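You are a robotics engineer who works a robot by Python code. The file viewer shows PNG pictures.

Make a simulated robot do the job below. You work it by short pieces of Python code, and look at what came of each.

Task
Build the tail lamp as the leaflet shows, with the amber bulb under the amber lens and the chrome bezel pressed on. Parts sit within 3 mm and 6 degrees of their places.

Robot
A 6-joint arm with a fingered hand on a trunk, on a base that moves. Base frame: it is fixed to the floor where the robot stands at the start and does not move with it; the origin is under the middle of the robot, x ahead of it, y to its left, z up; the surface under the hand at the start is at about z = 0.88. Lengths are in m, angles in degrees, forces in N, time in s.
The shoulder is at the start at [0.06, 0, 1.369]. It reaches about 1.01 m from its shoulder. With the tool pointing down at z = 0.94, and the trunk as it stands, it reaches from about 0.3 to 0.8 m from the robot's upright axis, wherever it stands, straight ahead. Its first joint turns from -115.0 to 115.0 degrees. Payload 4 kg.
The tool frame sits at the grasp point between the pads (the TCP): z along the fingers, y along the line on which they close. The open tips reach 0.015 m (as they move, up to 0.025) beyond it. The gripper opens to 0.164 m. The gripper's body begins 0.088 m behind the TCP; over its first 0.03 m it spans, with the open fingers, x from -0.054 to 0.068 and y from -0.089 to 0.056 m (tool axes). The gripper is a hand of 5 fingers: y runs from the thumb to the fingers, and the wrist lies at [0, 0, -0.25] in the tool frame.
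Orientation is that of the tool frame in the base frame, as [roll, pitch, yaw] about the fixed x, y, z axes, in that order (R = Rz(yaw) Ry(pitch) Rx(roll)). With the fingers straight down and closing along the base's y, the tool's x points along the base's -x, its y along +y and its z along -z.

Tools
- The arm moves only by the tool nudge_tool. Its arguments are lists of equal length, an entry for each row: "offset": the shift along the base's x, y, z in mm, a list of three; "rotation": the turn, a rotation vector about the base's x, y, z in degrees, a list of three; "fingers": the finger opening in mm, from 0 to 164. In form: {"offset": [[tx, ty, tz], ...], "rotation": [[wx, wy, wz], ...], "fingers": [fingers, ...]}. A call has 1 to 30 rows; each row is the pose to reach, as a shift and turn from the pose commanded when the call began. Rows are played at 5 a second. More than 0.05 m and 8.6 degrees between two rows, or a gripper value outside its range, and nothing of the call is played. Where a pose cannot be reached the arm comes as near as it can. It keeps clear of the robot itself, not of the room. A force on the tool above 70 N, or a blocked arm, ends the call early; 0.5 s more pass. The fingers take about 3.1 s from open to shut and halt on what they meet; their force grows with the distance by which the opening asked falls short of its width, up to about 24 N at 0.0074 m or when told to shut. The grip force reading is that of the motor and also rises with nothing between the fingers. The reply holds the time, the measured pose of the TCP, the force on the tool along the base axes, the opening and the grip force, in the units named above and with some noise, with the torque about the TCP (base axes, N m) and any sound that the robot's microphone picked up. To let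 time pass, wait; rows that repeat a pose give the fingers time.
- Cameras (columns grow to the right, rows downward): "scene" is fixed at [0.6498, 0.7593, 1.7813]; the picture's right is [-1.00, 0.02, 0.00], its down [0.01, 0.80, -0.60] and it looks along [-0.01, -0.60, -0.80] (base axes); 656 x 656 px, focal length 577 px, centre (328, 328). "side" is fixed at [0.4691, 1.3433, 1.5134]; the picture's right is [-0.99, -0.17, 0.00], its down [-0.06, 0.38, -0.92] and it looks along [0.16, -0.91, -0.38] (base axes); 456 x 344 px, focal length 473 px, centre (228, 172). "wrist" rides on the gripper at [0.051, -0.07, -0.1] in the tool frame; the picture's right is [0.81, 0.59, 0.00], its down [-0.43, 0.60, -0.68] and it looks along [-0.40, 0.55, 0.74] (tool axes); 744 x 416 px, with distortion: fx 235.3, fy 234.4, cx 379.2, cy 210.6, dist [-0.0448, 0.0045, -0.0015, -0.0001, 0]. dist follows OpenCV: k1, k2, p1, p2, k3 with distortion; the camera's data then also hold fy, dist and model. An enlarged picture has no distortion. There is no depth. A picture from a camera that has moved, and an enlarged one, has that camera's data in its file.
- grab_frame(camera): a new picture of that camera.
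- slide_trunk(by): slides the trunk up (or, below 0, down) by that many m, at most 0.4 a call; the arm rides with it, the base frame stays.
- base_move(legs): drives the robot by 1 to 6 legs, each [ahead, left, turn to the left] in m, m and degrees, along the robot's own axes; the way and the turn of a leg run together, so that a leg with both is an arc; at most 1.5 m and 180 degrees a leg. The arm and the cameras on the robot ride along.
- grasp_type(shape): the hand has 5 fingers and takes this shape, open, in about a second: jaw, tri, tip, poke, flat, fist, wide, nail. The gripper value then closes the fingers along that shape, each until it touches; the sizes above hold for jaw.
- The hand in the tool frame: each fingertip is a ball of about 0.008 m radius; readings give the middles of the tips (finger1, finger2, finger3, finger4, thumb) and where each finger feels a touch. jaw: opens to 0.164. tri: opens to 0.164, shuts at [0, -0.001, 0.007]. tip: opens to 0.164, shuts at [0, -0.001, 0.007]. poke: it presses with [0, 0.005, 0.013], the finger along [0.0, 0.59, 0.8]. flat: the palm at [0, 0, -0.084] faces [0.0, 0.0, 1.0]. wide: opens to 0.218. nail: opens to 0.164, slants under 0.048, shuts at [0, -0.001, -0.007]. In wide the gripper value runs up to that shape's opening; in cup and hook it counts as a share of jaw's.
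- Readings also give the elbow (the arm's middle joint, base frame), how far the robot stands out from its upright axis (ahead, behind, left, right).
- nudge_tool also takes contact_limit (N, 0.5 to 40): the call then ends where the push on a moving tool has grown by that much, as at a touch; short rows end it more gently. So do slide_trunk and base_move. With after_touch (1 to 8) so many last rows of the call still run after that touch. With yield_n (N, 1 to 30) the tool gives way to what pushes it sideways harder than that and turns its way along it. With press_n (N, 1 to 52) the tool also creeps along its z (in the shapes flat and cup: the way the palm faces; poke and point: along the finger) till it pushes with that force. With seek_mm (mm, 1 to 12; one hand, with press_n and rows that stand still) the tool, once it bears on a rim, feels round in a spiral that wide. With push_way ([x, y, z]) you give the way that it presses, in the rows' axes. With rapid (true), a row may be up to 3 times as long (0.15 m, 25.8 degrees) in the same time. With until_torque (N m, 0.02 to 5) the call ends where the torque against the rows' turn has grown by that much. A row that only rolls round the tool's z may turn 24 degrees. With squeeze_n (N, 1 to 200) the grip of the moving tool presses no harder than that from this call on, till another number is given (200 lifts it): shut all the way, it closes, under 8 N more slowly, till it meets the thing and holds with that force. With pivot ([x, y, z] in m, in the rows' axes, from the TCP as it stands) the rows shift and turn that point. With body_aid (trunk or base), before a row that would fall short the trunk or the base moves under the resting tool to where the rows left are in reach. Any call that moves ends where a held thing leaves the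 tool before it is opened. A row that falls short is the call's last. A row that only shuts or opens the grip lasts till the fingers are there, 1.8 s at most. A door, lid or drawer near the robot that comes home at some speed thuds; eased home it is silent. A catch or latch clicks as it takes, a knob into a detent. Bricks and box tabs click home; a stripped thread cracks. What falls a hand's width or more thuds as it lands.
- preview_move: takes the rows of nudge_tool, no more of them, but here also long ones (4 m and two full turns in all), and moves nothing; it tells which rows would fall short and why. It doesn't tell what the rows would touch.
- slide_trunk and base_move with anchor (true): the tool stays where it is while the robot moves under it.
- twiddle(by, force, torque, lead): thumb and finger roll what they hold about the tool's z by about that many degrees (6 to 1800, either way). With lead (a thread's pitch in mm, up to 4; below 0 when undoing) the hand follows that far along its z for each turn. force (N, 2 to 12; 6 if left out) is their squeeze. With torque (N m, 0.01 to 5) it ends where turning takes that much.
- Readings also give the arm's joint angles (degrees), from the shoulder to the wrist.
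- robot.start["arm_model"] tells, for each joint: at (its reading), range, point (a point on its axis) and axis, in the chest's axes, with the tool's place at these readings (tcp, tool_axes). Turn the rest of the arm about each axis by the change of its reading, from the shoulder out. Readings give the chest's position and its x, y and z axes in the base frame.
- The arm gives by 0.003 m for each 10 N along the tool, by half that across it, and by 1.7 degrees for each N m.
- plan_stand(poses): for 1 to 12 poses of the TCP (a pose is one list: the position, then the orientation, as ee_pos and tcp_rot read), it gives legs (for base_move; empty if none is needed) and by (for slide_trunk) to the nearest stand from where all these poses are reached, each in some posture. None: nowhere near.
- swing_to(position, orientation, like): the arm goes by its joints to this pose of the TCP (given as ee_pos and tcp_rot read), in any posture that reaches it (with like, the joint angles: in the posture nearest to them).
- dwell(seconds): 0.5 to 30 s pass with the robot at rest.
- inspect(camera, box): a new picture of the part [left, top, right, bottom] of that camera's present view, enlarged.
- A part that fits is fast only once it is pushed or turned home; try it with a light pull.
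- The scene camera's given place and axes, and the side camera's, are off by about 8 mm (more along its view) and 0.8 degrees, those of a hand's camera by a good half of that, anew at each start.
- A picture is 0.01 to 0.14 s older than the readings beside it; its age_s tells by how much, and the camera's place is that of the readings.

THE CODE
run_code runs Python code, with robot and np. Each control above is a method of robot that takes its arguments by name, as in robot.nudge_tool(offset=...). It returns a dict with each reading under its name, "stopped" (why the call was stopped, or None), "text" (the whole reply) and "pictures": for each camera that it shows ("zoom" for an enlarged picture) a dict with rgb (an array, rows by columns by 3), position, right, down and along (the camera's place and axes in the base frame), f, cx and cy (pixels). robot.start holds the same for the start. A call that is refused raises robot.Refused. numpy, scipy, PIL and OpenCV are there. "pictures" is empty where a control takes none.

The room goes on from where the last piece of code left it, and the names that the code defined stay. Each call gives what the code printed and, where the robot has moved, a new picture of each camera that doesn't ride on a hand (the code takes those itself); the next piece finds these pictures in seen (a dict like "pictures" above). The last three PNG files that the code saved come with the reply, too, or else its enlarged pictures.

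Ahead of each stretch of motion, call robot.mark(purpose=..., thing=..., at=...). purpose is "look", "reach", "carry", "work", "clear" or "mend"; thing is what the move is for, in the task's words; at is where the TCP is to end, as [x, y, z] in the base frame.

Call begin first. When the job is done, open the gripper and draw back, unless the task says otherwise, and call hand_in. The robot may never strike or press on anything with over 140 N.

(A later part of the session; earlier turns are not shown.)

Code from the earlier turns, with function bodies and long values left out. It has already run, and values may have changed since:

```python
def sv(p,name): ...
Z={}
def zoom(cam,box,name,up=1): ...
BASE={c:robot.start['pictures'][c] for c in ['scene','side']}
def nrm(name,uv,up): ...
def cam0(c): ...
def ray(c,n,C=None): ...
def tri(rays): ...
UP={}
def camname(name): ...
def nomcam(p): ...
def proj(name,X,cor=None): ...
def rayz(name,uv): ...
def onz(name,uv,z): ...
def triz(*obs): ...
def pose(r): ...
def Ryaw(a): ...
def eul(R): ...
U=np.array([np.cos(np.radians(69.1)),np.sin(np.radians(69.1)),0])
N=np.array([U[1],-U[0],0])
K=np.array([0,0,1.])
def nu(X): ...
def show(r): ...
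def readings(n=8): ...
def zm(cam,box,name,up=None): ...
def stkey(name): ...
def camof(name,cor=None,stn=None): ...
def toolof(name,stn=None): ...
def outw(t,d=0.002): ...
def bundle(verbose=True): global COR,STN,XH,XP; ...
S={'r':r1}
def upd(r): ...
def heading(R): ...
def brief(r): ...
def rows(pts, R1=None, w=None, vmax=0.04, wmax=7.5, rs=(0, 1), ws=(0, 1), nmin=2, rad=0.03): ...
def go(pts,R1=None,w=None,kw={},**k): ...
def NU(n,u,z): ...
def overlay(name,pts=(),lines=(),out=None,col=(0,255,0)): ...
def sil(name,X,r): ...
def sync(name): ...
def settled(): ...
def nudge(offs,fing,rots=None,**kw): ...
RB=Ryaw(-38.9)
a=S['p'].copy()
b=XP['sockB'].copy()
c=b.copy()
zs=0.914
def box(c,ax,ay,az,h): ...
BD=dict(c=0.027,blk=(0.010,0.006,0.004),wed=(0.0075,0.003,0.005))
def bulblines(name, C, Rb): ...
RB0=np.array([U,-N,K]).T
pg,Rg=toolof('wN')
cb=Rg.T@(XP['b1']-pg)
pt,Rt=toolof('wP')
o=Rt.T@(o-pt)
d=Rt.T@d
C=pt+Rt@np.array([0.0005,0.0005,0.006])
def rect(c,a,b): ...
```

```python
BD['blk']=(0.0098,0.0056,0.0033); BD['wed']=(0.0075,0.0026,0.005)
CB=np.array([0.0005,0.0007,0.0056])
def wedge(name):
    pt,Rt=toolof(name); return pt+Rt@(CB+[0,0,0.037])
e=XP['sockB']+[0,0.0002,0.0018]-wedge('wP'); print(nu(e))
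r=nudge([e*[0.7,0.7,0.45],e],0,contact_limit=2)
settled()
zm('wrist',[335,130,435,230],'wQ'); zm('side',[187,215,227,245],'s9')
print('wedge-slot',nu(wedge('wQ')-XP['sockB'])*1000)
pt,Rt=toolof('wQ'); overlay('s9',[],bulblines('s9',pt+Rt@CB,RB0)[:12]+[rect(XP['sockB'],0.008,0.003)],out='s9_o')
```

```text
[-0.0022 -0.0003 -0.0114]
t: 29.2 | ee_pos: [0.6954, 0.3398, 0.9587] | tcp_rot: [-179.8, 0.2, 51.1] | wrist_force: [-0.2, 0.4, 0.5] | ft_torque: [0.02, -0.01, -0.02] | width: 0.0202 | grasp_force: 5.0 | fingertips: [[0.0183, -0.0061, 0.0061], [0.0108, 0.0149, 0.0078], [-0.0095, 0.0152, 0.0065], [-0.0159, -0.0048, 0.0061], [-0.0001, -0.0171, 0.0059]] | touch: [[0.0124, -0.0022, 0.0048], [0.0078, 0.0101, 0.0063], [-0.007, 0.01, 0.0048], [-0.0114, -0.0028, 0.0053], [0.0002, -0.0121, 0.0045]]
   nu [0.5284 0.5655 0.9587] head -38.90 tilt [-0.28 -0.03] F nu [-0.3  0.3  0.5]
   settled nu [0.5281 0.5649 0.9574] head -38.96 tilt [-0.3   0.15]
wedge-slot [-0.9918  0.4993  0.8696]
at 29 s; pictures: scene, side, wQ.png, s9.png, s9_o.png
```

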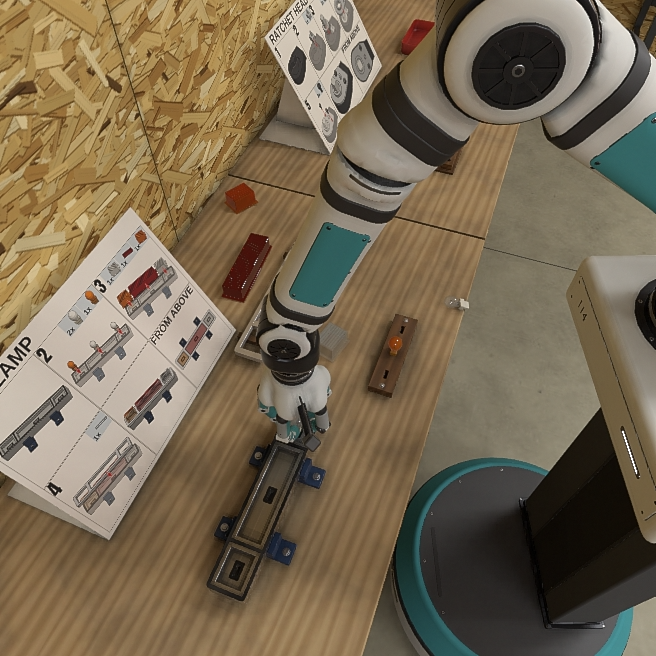

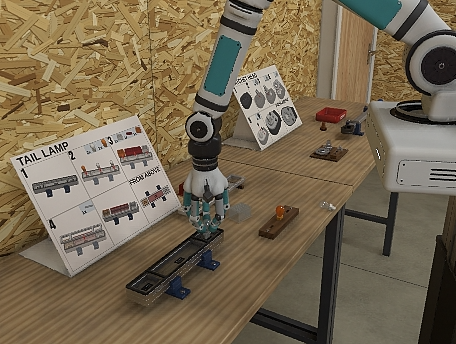

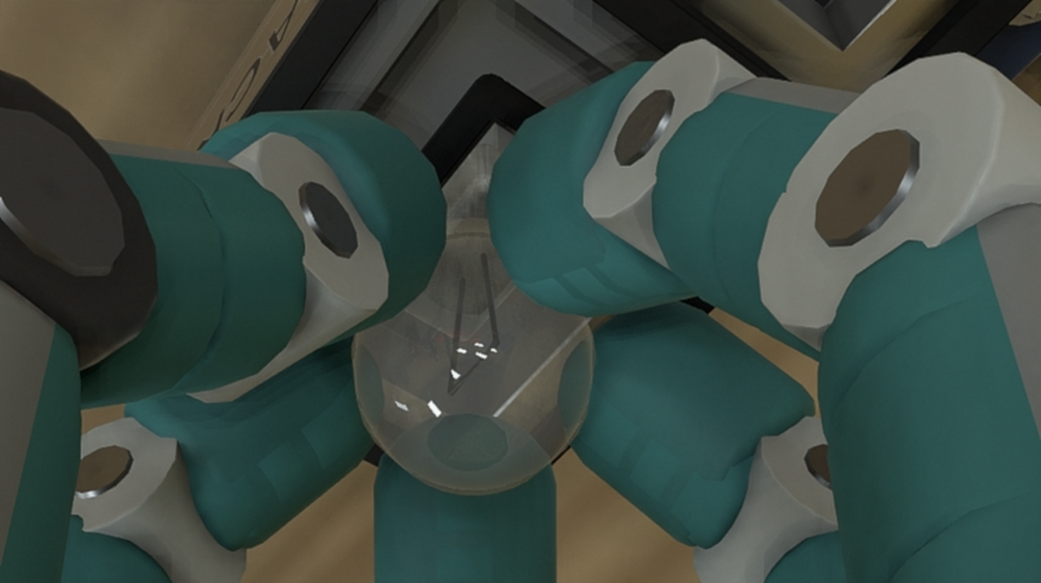

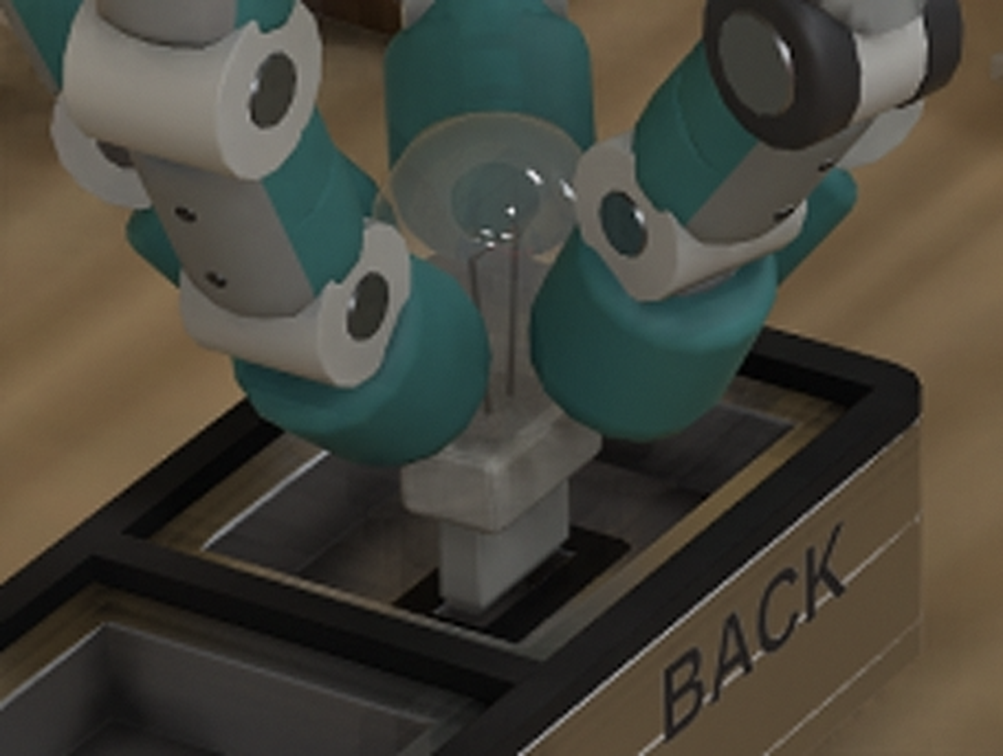

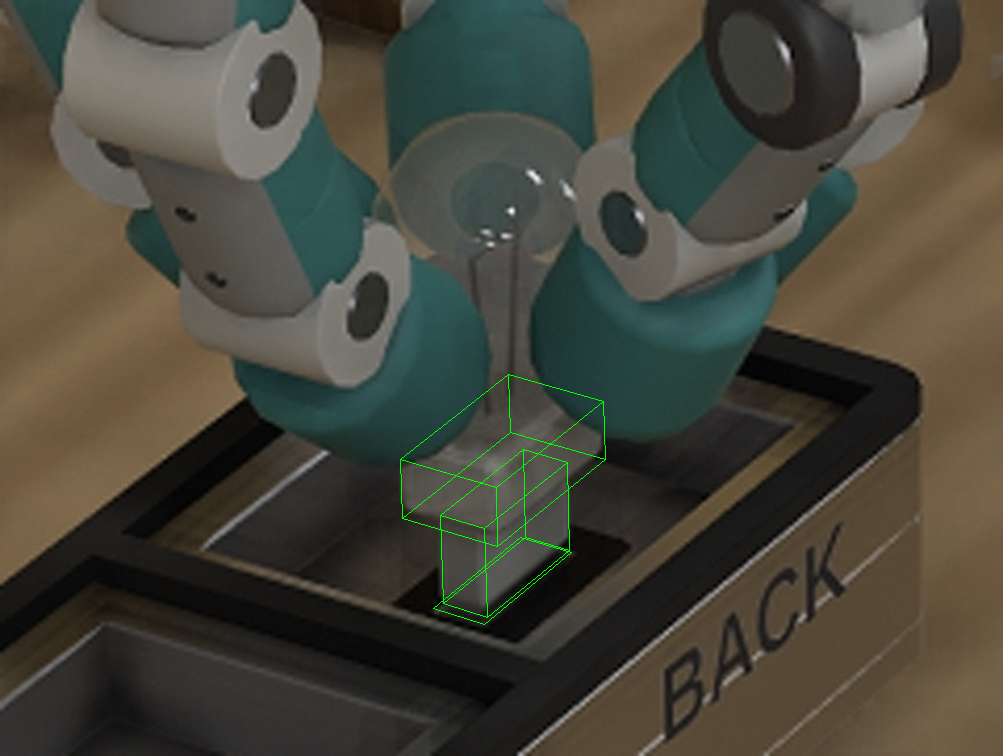

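```python
robot.mark(purpose='work',thing='clear bulb',at=(XP['sockB']+[0,0,0.031]).tolist())
l=NU(0.0004,-0.0002,0)
r=nudge([l-K*z for z in (0.0015,0.003,0.005,0.008,0.011,0.013)],0,contact_limit=3)
settled()
zm('wrist',[335,130,435,230],'wR'); zm('side',[187,215,227,245],'s10')
print('wedge-slot',nu(wedge('wR')-XP['sockB'])*1000)
```

```text
STOPPED: stopped in row 6: the force on the tool changed by as much as was asked; the commanded pose now lies on the row's line, as far along as the tool got
t: 31.1 | ee_pos: [0.6956, 0.3393, 0.9488] | tcp_rot: [-179.8, 0.2, 51.1] | wrist_force: [-1.2, -4.3, -0.6] | ft_torque: [-0.06, 0.02, 0.01] | width: 0.0197 | grasp_force: 5.3 | fingertips: [[0.0183, -0.0051, 0.0055], [0.0108, 0.0149, 0.0078], [-0.0114, 0.0151, 0.0068], [-0.0166, -0.0051, 0.0059], [-0.0005, -0.0164, 0.0061]] | touch: [[0.012, -0.0032, 0.0056], [0.0079, 0.0103, 0.0061], [-0.0081, 0.0099, 0.0066], [-0.0113, -0.0027, 0.0062], [0.0001, -0.0112, 0.0061]] | heard: snap | stopped in row 6: the force on the tool changed by as much as was asked; the commanded pose now lies on the row's line, as far along as the tool got
   nu [0.5288 0.5651 0.9488] head -38.90 tilt [-0.28 -0.03] F nu [ 0.4 -4.4 -0.6]
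   settled nu [0.5299 0.5643 0.9473] head -39.01 tilt [-0.07 -0.  ]
wedge-slot [ 1.0736 -0.0997 -9.3147]
at 31 s; pictures: scene, side, wR.png, s10.png
```

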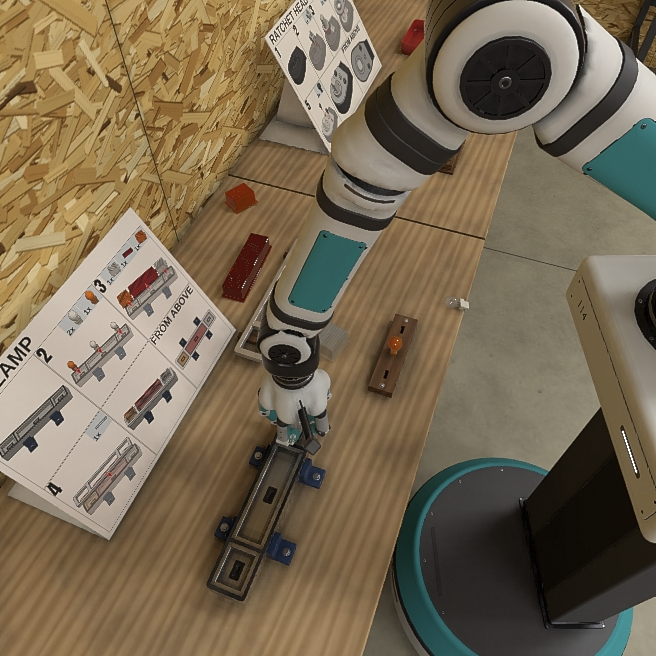

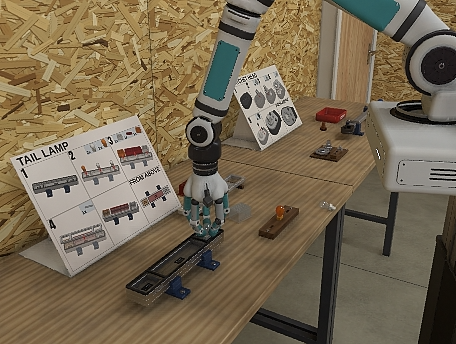

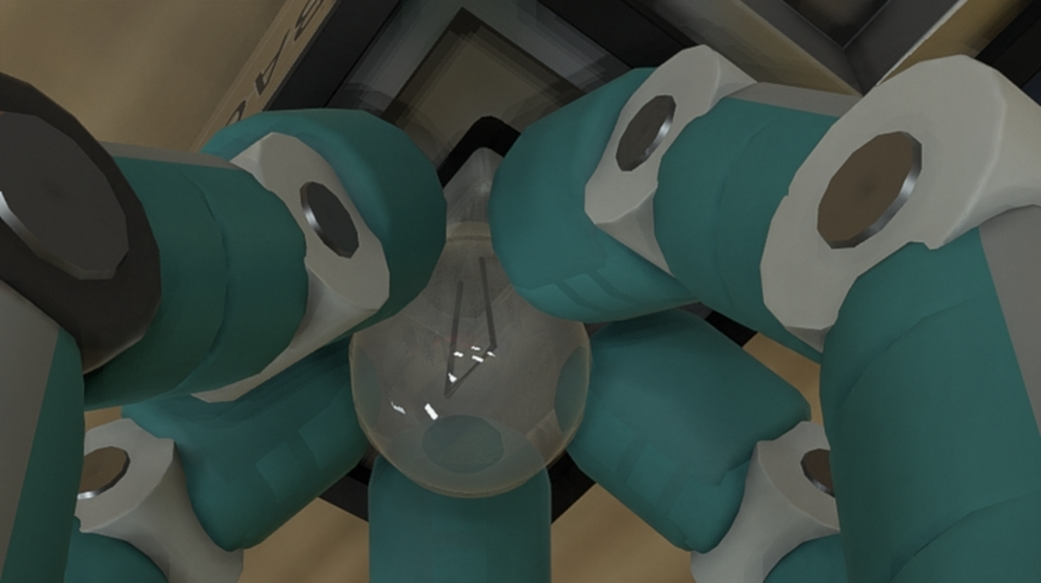

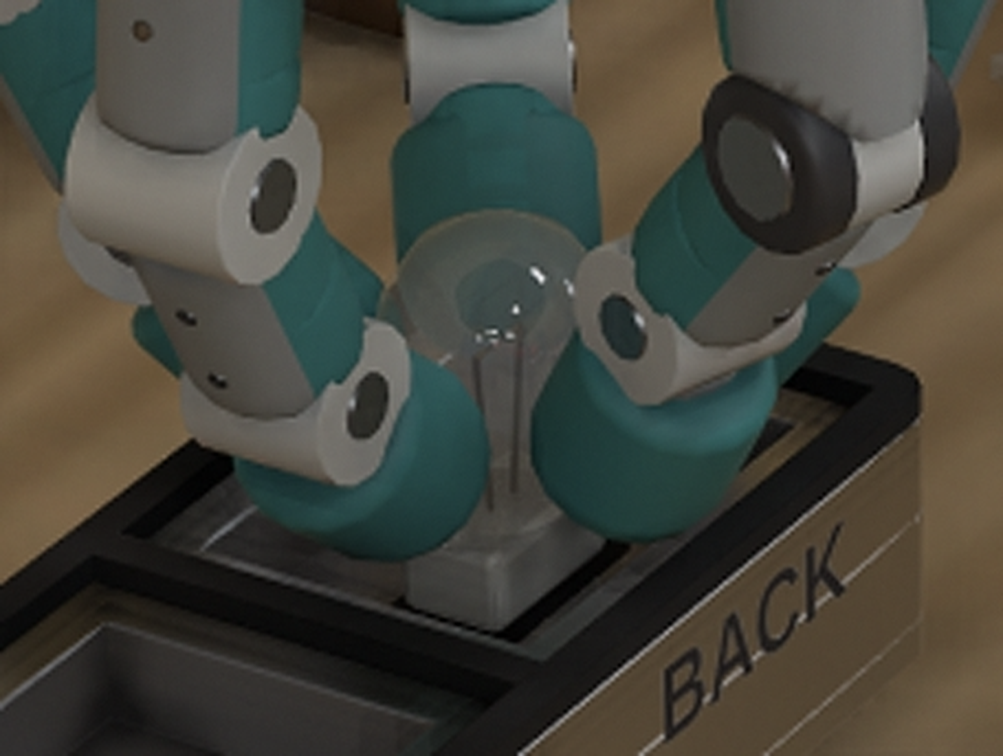

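```python
r=nudge([K*0.001,K*0.002],0,contact_limit=3)
settled()
zm('side',[187,215,227,245],'s11')
```

```text
STOPPED: stopped in row 2: the force on the tool changed by as much as was asked; the commanded pose now lies on the row's line, as far along as the tool got
t: 32.3 | ee_pos: [0.6954, 0.3393, 0.9489] | tcp_rot: [-179.8, 0.2, 51.1] | wrist_force: [0.0, -1.8, -2.0] | ft_torque: [-0.01, 0.01, -0.01] | width: 0.0197 | grasp_force: 4.8 | fingertips: [[0.0183, -0.0051, 0.0055], [0.0108, 0.0149, 0.0078], [-0.0114, 0.0151, 0.0068], [-0.0166, -0.0051, 0.0059], [-0.0005, -0.0164, 0.0061]] | touch: [[0.0124, -0.003, 0.0062], [0.0083, 0.0102, 0.0051], [-0.0084, 0.0098, 0.0066], [-0.0114, -0.0032, 0.0056], [0.0006, -0.0107, 0.0063]] | stopped in row 2: the force on the tool changed by as much as was asked; the commanded pose now lies on the row's line, as far along as the tool got
   nu [0.5286 0.5651 0.9489] head -38.90 tilt [-0.28 -0.03] F nu [ 0.6 -1.7 -2. ]
   settled nu [0.5298 0.5641 0.9473] head -39.01 tilt [-0.06  0.01]
at 32 s; pictures: scene, side, s11.png
```

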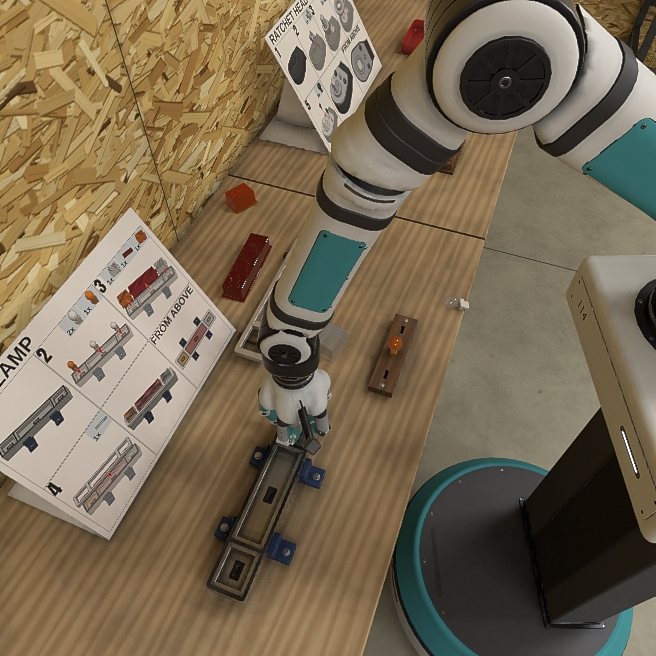

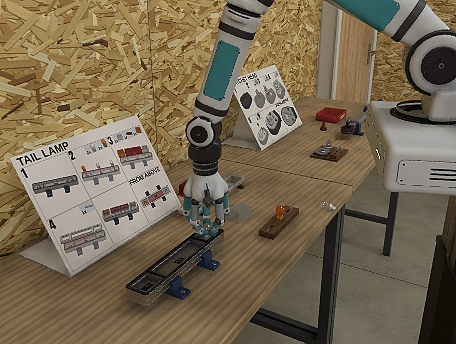

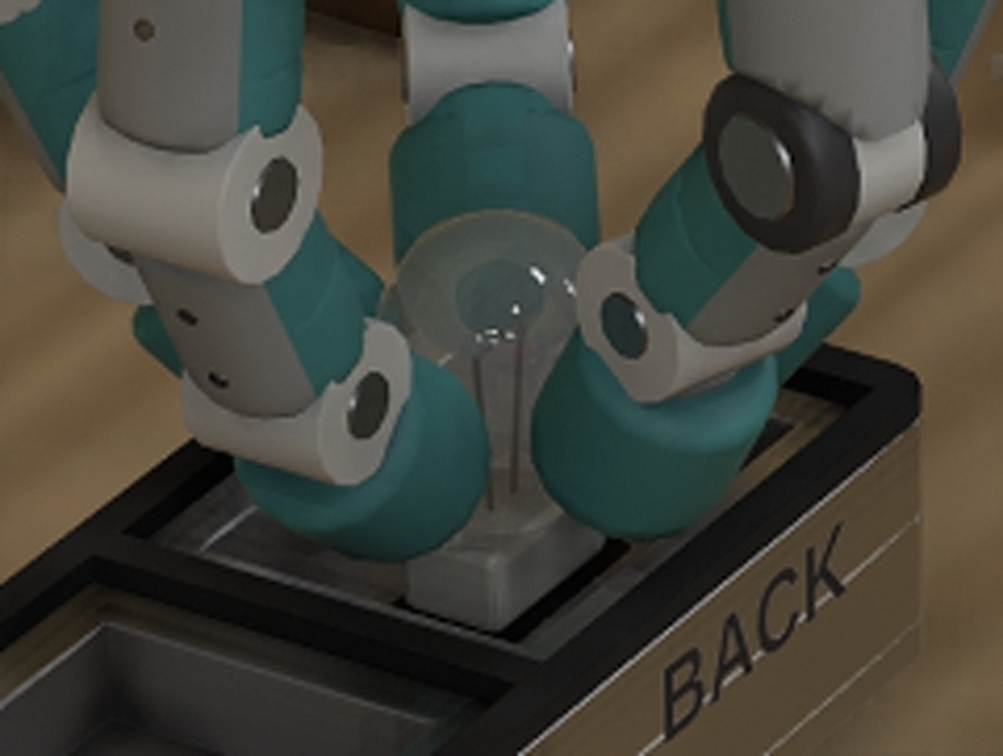

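```python
robot.mark(purpose='clear',thing='clear bulb',at=(XP['sockB']+[0,0,0.08]).tolist())
r=nudge([[0,0,0]],38)
sync('_w')
robot.mark(purpose='reach',thing='amber bulb',at=(XP['b2']+[0,0,0.0065]).tolist())
a=S['p'].copy(); a[2]=0.995; b=XP['b2'].copy(); b[2]=0.985; c=b.copy(); c[2]=0.948
r=go([a,b,c],RB,38,vmax=0.035,rad=0.02)
p,R=settled()
zm('wrist',[320,120,450,260],'wS'); overlay('wS',[XP['b2']],[sil('wS',XP['b2'],0.0124)])
zm('side',[180,210,240,255],'s12')
```

```text
t: 33.6 | ee_pos: [0.6943, 0.3412, 0.9493] | tcp_rot: [-179.8, 0.1, 51.1] | wrist_force: [-0.6, 0.5, 0.2] | mean force: [-0.24, -0.83, -0.46] | ft_torque: [-0.02, 0.0, 0.01] | width: 0.0355 | grasp_force: 0.1 | fingertips: [[0.0262, -0.0077, 0.008], [0.015, 0.0222, 0.0071], [-0.0155, 0.0221, 0.0072], [-0.0255, -0.008, 0.0066], [0.0005, -0.0269, 0.0067]]
   nu [0.5269 0.5664 0.9493] head -38.90 tilt [-0.22  0.05] F nu [-0.7  0.3  0.2]
t: 36.3 | ee_pos: [0.5266, 0.1751, 0.948] | tcp_rot: [-179.8, 0.1, 51.1] | wrist_force: [0.6, -0.3, 0.5] | ft_torque: [0.04, 0.01, -0.05] | width: 0.0358 | grasp_force: 0.0 | fingertips: [[0.0262, -0.0077, 0.008], [0.0166, 0.022, 0.0075], [-0.0155, 0.0221, 0.0072], [-0.0255, -0.008, 0.0066], [0.0005, -0.0269, 0.0067]]
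   nu [0.4295 0.3514 0.948 ] head -38.90 tilt [-0.22  0.05] F nu [ 0.7 -0.1  0.5]
   rows 12 err mm [0.6 0.9 0. ]
   settled nu [0.4286 0.3498 0.9459] head -38.90 tilt [-0.08 -0.04]
at 36 s; pictures: scene, side, wS.png, s12.png
```

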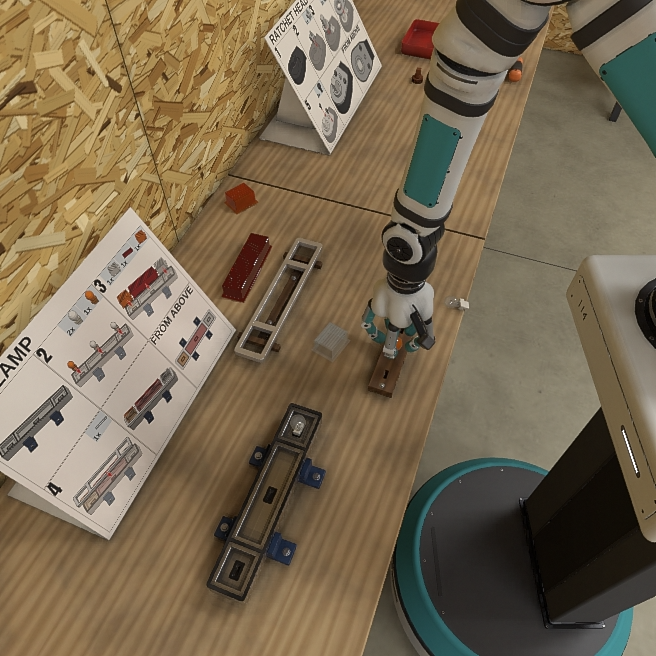

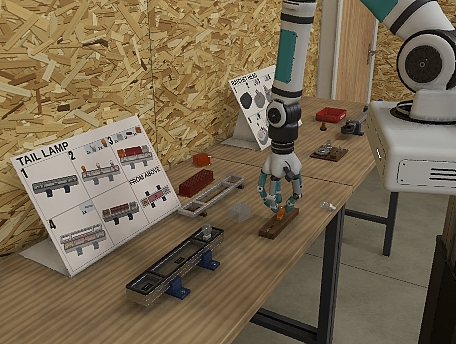

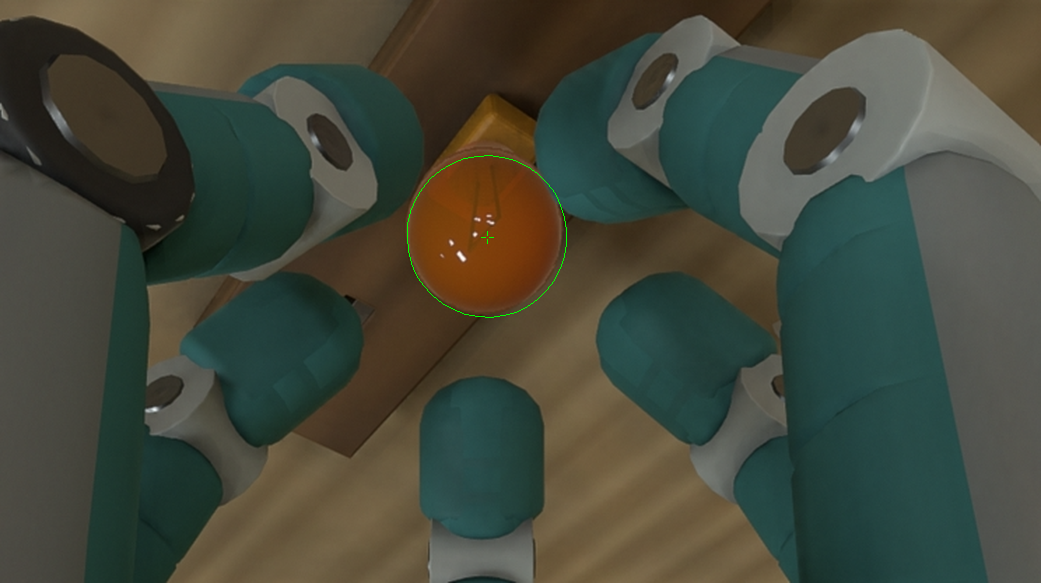

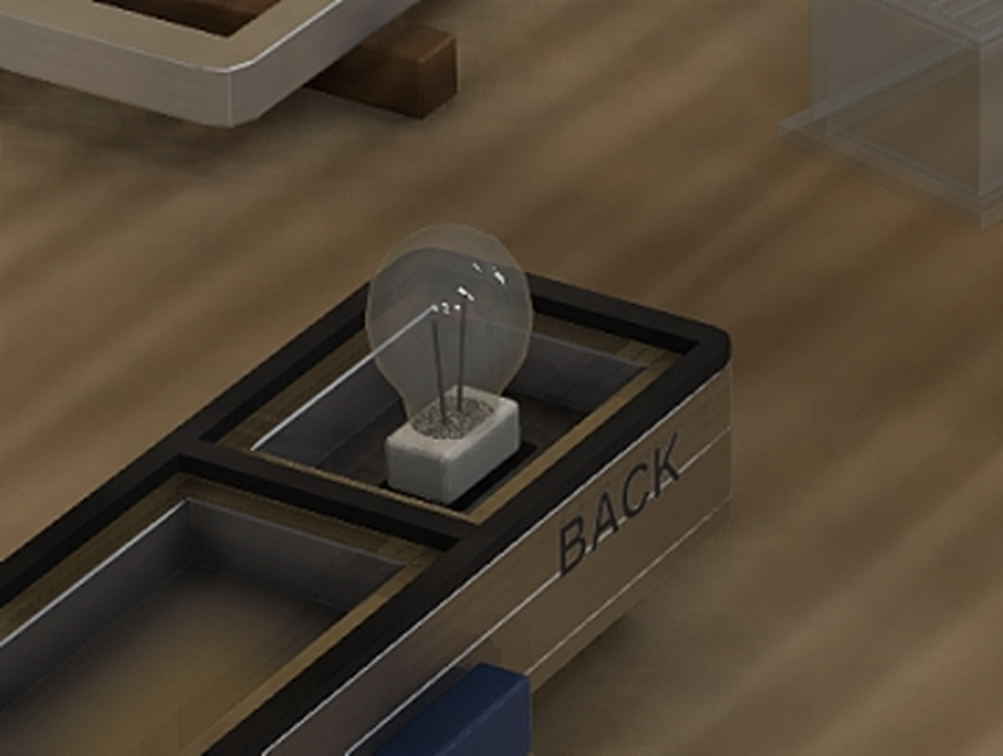

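```python
sync('wS')
g=XP['b2'].copy(); g[2]=0.9298; g+=NU(-0.0003,-0.0003,0)
r=go([g],None,36,vmax=0.015)
p,R=settled()
if np.linalg.norm(p-g)<0.0025:
    r=nudge([[0,0,0]]*3,[0,0,0],squeeze_n=5)
    p,R=settled()
    zm('wrist',[320,150,450,260],'wT'); print('bulb in tool',R.T@(XP['b2']-p))
```

```text
t: 37.2 | ee_pos: [0.5252, 0.1763, 0.9341] | tcp_rot: [-179.8, 0.1, 51.1] | wrist_force: [-0.5, -0.7, 0.5] | ft_torque: [0.01, 0.03, 0.0] | width: 0.0347 | grasp_force: 0.0 | fingertips: [[0.0252, -0.0077, 0.0073], [0.017, 0.0215, 0.007], [-0.0158, 0.0207, 0.0073], [-0.0255, -0.008, 0.0066], [0.0002, -0.0263, 0.0072]]
   nu [0.4278 0.3521 0.9341] head -38.90 tilt [-0.22  0.05] F nu [-0.2 -0.8  0.5]
   rows 2 err mm [-0.4  2.2  4.3]
   settled nu [0.4281 0.3514 0.9321] head -39.00 tilt [-0.24  0.02]
at 37 s; pictures: scene, side
```

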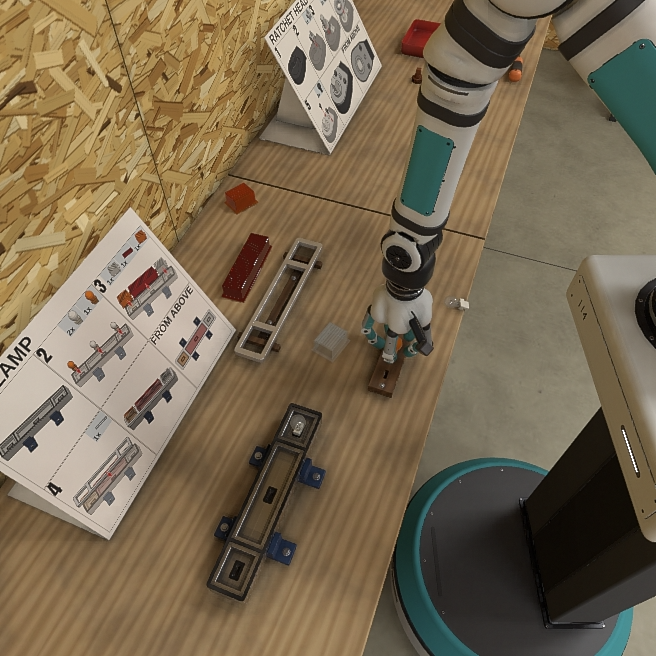

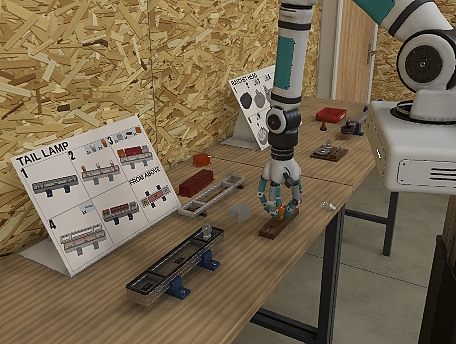

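```python
p,R=settled()
d=g-p; print(nu(d))
r=nudge([d]*4,[30,0,0,0],squeeze_n=5)
p,R=settled()
zm('wrist',[320,150,450,260],'wT'); print('bulb in tool',R.T@(XP['b2']-p))
```

```text
settled nu [0.4281 0.3514 0.9321] head -39.00 tilt [-0.24  0.02]
[ 0.0009 -0.0013 -0.0023]
t: 38.6 | ee_pos: [0.5254, 0.1734, 0.9308] | tcp_rot: [-179.8, 0.1, 51.1] | wrist_force: [0.1, -0.3, -0.1] | mean force: [-0.07, 0.11, 0.28] | ft_torque: [-0.02, 0.02, 0.01] | width: 0.0196 | grasp_force: 5.3 | fingertips: [[0.0167, -0.0055, 0.0068], [0.0104, 0.0143, 0.0074], [-0.0108, 0.0154, 0.0075], [-0.0178, -0.0061, 0.0059], [-0.0002, -0.0187, 0.0075]] | touch: [[0.0124, -0.0043, 0.0057], [0.0061, 0.0102, 0.0063], [-0.0081, 0.0109, 0.0056], [-0.0121, -0.0029, 0.0061], [0.0, -0.0123, 0.0062]]
   nu [0.429  0.3494 0.9308] head -38.90 tilt [-0.22  0.05] F nu [ 0.2 -0.2 -0.1]
   settled nu [0.4305 0.3495 0.9302] head -38.95 tilt [-0.24  0.01]
bulb in tool [ 0.0005 -0.0014  0.0068]
at 39 s; pictures: scene, side, wT.png
```

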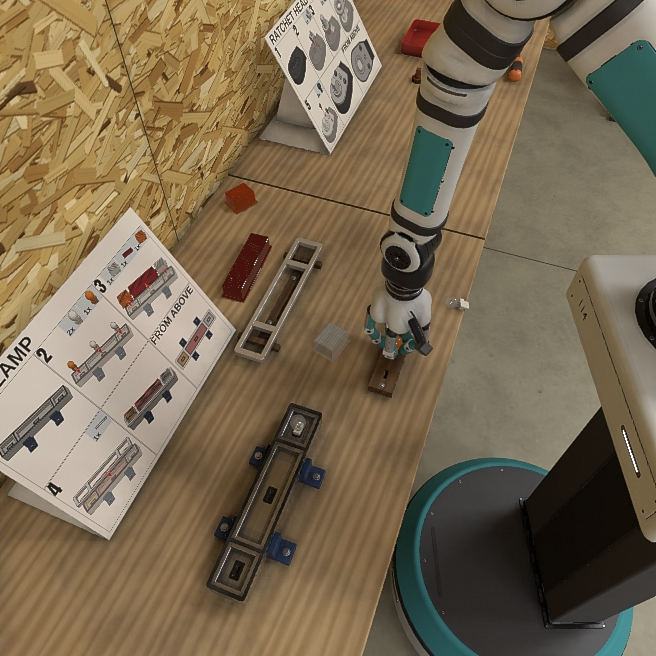

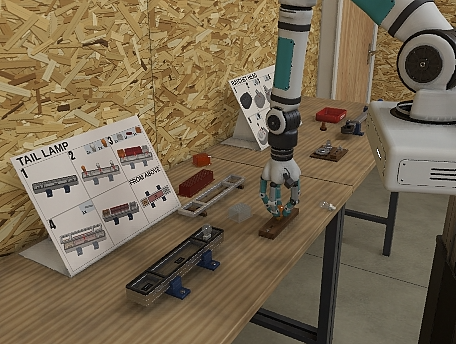

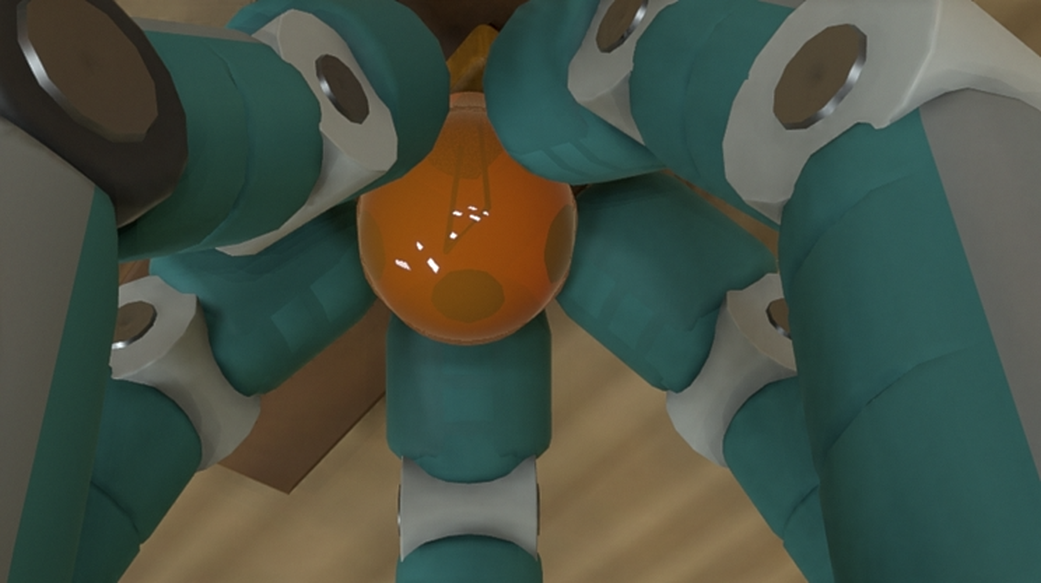

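```python
robot.mark(purpose='carry',thing='amber bulb',at=(XP['sockT']+[0,0,0.033]).tolist())
S['p']=g.copy()
r=nudge([K*0.004,K*0.012],0)
a=S['p'].copy(); a[2]=1.0; b=XP['sockT'].copy(); b[2]=1.0; c=b.copy(); c[2]=0.968
if not r['stopped']: r=go([a,b,c],RB,0,vmax=0.03,rad=0.022)
settled()
zm('wrist',[335,120,435,235],'wU')
def zat(cam,X,half,name,up=None):
    Z['_t']=BASE[cam]; UP['_t']=1; u,v=proj('_t',X); asp=1 if cam=='scene' else 344/456
    return zm(cam,[u-half,v-half*asp,u+half,v+half*asp],name,up)
zat('side',XP['sockT']+[0,0,0.022],24,'s13')
pt,Rt=toolof('wU')
for nm in ['s13','wU']: overlay(nm,[],bulblines(nm,pt+Rt@CB,RB0)+[rect(XP['sockT'],0.008,0.003)],out=nm+'_o')
print(nu(wedge('wU')-XP['sockT'])*1000)
```

```text
t: 39.4 | ee_pos: [0.5253, 0.1734, 0.9423] | tcp_rot: [-179.8, 0.1, 51.0] | wrist_force: [-0.1, 0.4, -1.0] | ft_torque: [-0.04, 0.02, 0.02] | width: 0.0196 | grasp_force: 5.1 | fingertips: [[0.0167, -0.0055, 0.0068], [0.0107, 0.0154, 0.0072], [-0.0108, 0.0154, 0.0075], [-0.0178, -0.0061, 0.0059], [-0.0002, -0.0187, 0.0075]] | touch: [[0.0118, -0.0043, 0.0062], [0.0072, 0.0101, 0.0067], [-0.0079, 0.01, 0.0056], [-0.0116, -0.0032, 0.0061], [-0.0005, -0.0117, 0.0057]]
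   nu [0.4289 0.3494 0.9423] head -39.00 tilt [-0.22  0.05] F nu [-0.2  0.3 -1. ]
t: 44.5 | ee_pos: [0.7794, 0.556, 0.9685] | tcp_rot: [-179.9, -0.3, 51.5] | wrist_force: [0.0, -0.1, 0.1] | ft_torque: [0.0, 0.01, 0.0] | width: 0.0196 | grasp_force: 5.2 | fingertips: [[0.0167, -0.0055, 0.0068], [0.0102, 0.0135, 0.0072], [-0.0112, 0.0141, 0.0075], [-0.0173, -0.0053, 0.0055], [-0.0002, -0.0187, 0.0075]] | touch: [[0.012, -0.0024, 0.0055], [0.0067, 0.0099, 0.0054], [-0.0085, 0.0091, 0.0055], [-0.0129, -0.0027, 0.0052], [-0.0006, -0.0125, 0.0055]]
   nu [0.5298 0.7975 0.9685] head -38.50 tilt [0.11 0.3 ] F nu [ 0.  -0.1  0.1]
   rows 21 err mm [0.4 0.8 0.5]
   settled nu [0.5302 0.7969 0.9689] head -38.48 tilt [0.15 0.24]
[ 1.4045  0.749  12.4124]
at 45 s; pictures: scene, side, s13.png, s13_o.png, wU_o.png
```

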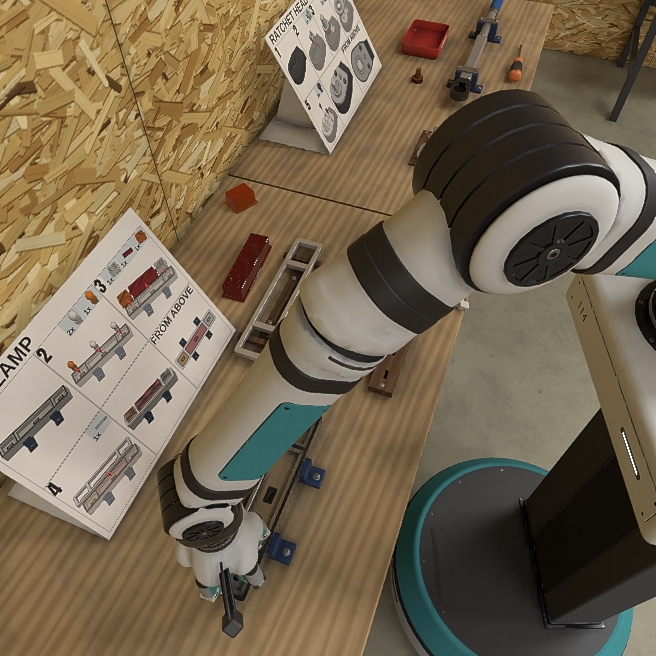

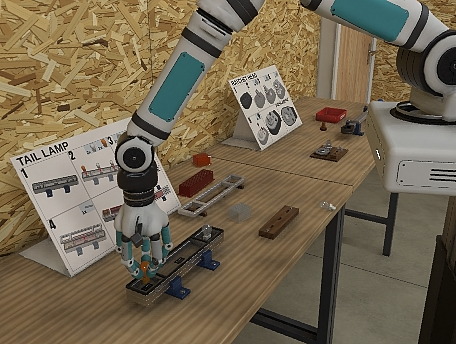

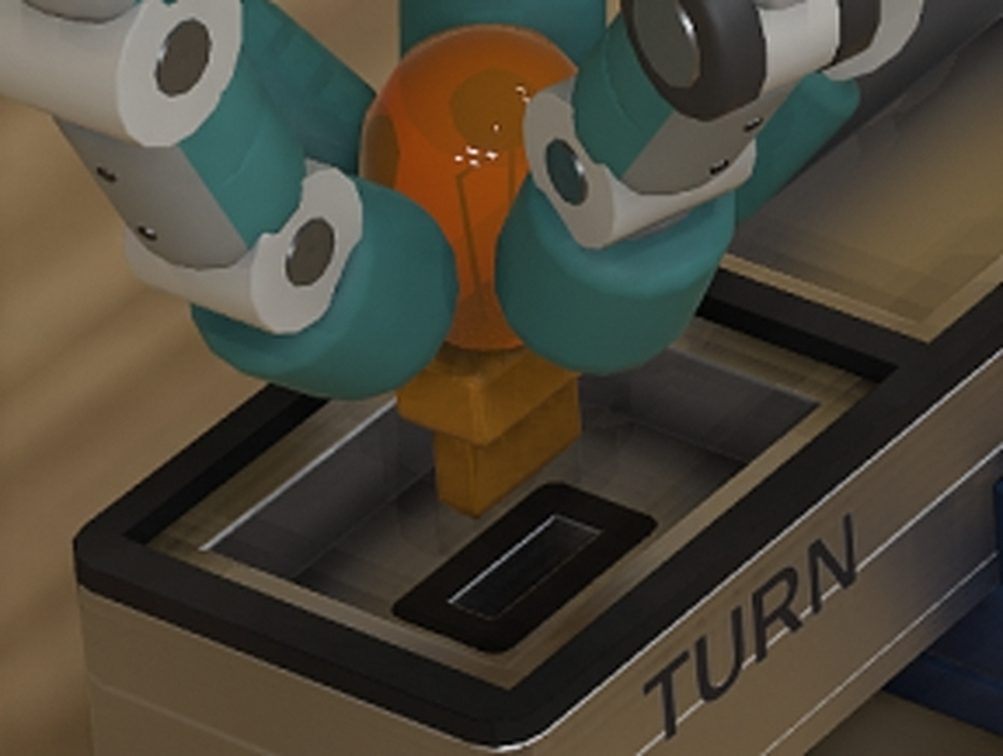

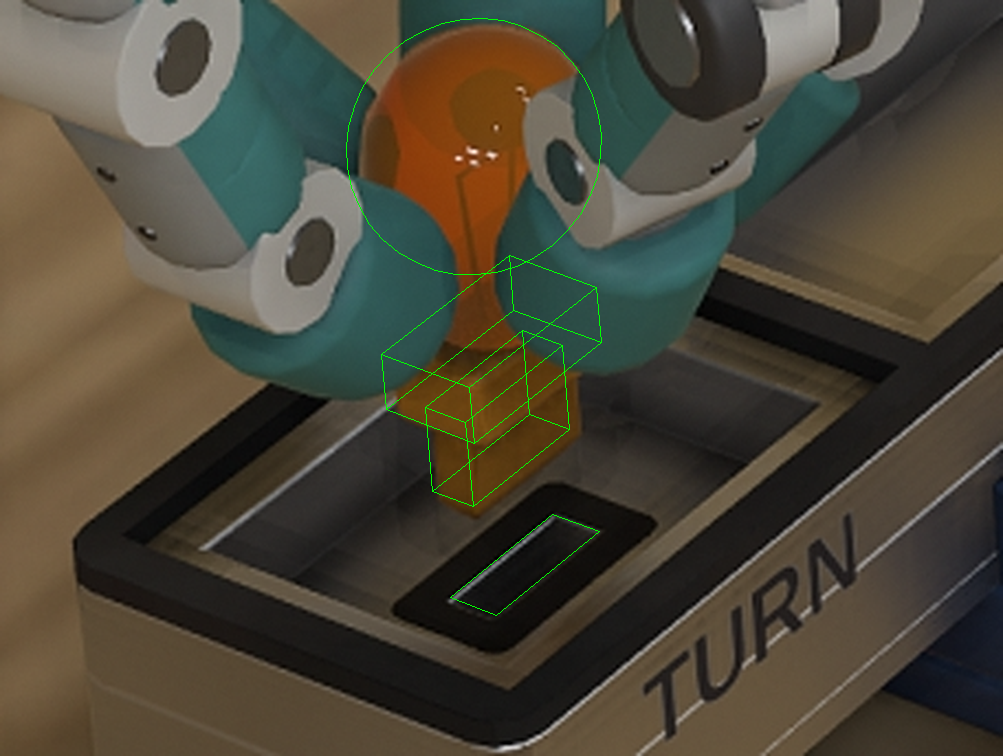

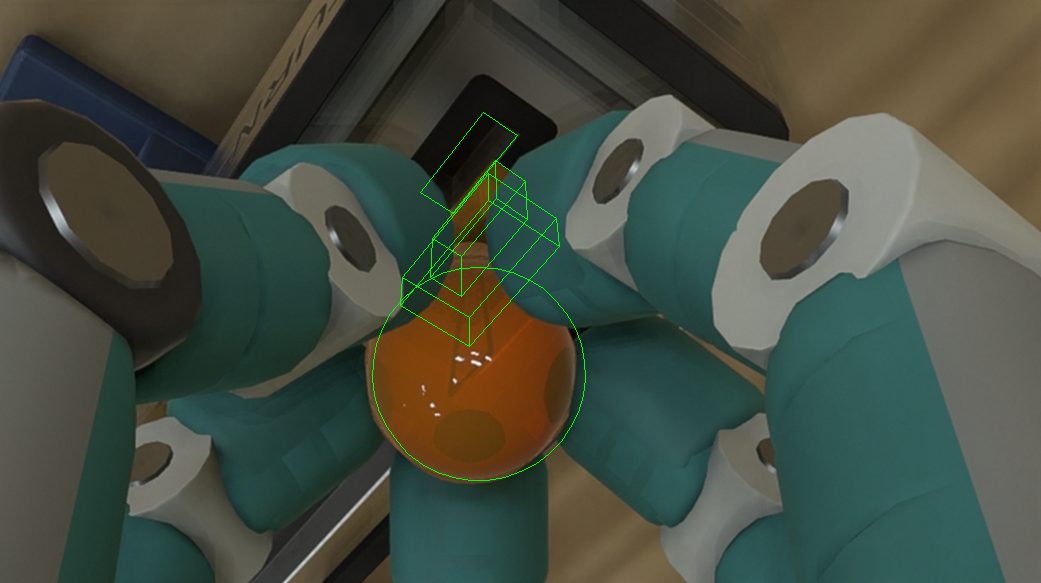

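```python
e=NU(-0.0008,-0.0005,-0.0100)
r=nudge([e*[0.7,0.7,0.45],e],0,rots=[[0,0,-0.2],[0,0,-0.4]],contact_limit=2)
settled()
zm('wrist',[335,120,435,235],'wV'); zat('side',XP['sockT']+[0,0,0.016],22,'s14')
print('wedge-slot',nu(wedge('wV')-XP['sockT'])*1000)
overlay('wV',[],[rect(XP['sockT'],0.008,0.003),rect(XP['sockT'],0.013,0.0078)],out='wV_o')
```

```text
t: 45.4 | ee_pos: [0.779, 0.5555, 0.959] | tcp_rot: [-180.0, -0.2, 51.0] | wrist_force: [0.4, -0.8, -0.9] | ft_torque: [0.02, -0.01, 0.0] | width: 0.0196 | grasp_force: 4.8 | fingertips: [[0.0167, -0.0055, 0.0068], [0.0102, 0.0135, 0.0072], [-0.0104, 0.0153, 0.007], [-0.0173, -0.0053, 0.0055], [-0.0002, -0.0187, 0.0075]] | touch: [[0.0123, -0.0032, 0.0067], [0.0063, 0.0097, 0.0054], [-0.0078, 0.0101, 0.0067], [-0.012, -0.0032, 0.0064], [0.0003, -0.0131, 0.0063]]
   nu [0.5296 0.7968 0.959 ] head -39.00 tilt [0.13 0.16] F nu [ 0.7 -0.6 -0.9]
   settled nu [0.5296 0.7958 0.9577] head -39.02 tilt [-0.02  0.1 ]
wedge-slot [ 0.6818 -0.4949  1.2544]
at 45 s; pictures: scene, side, wV.png, s14.png, wV_o.png
```

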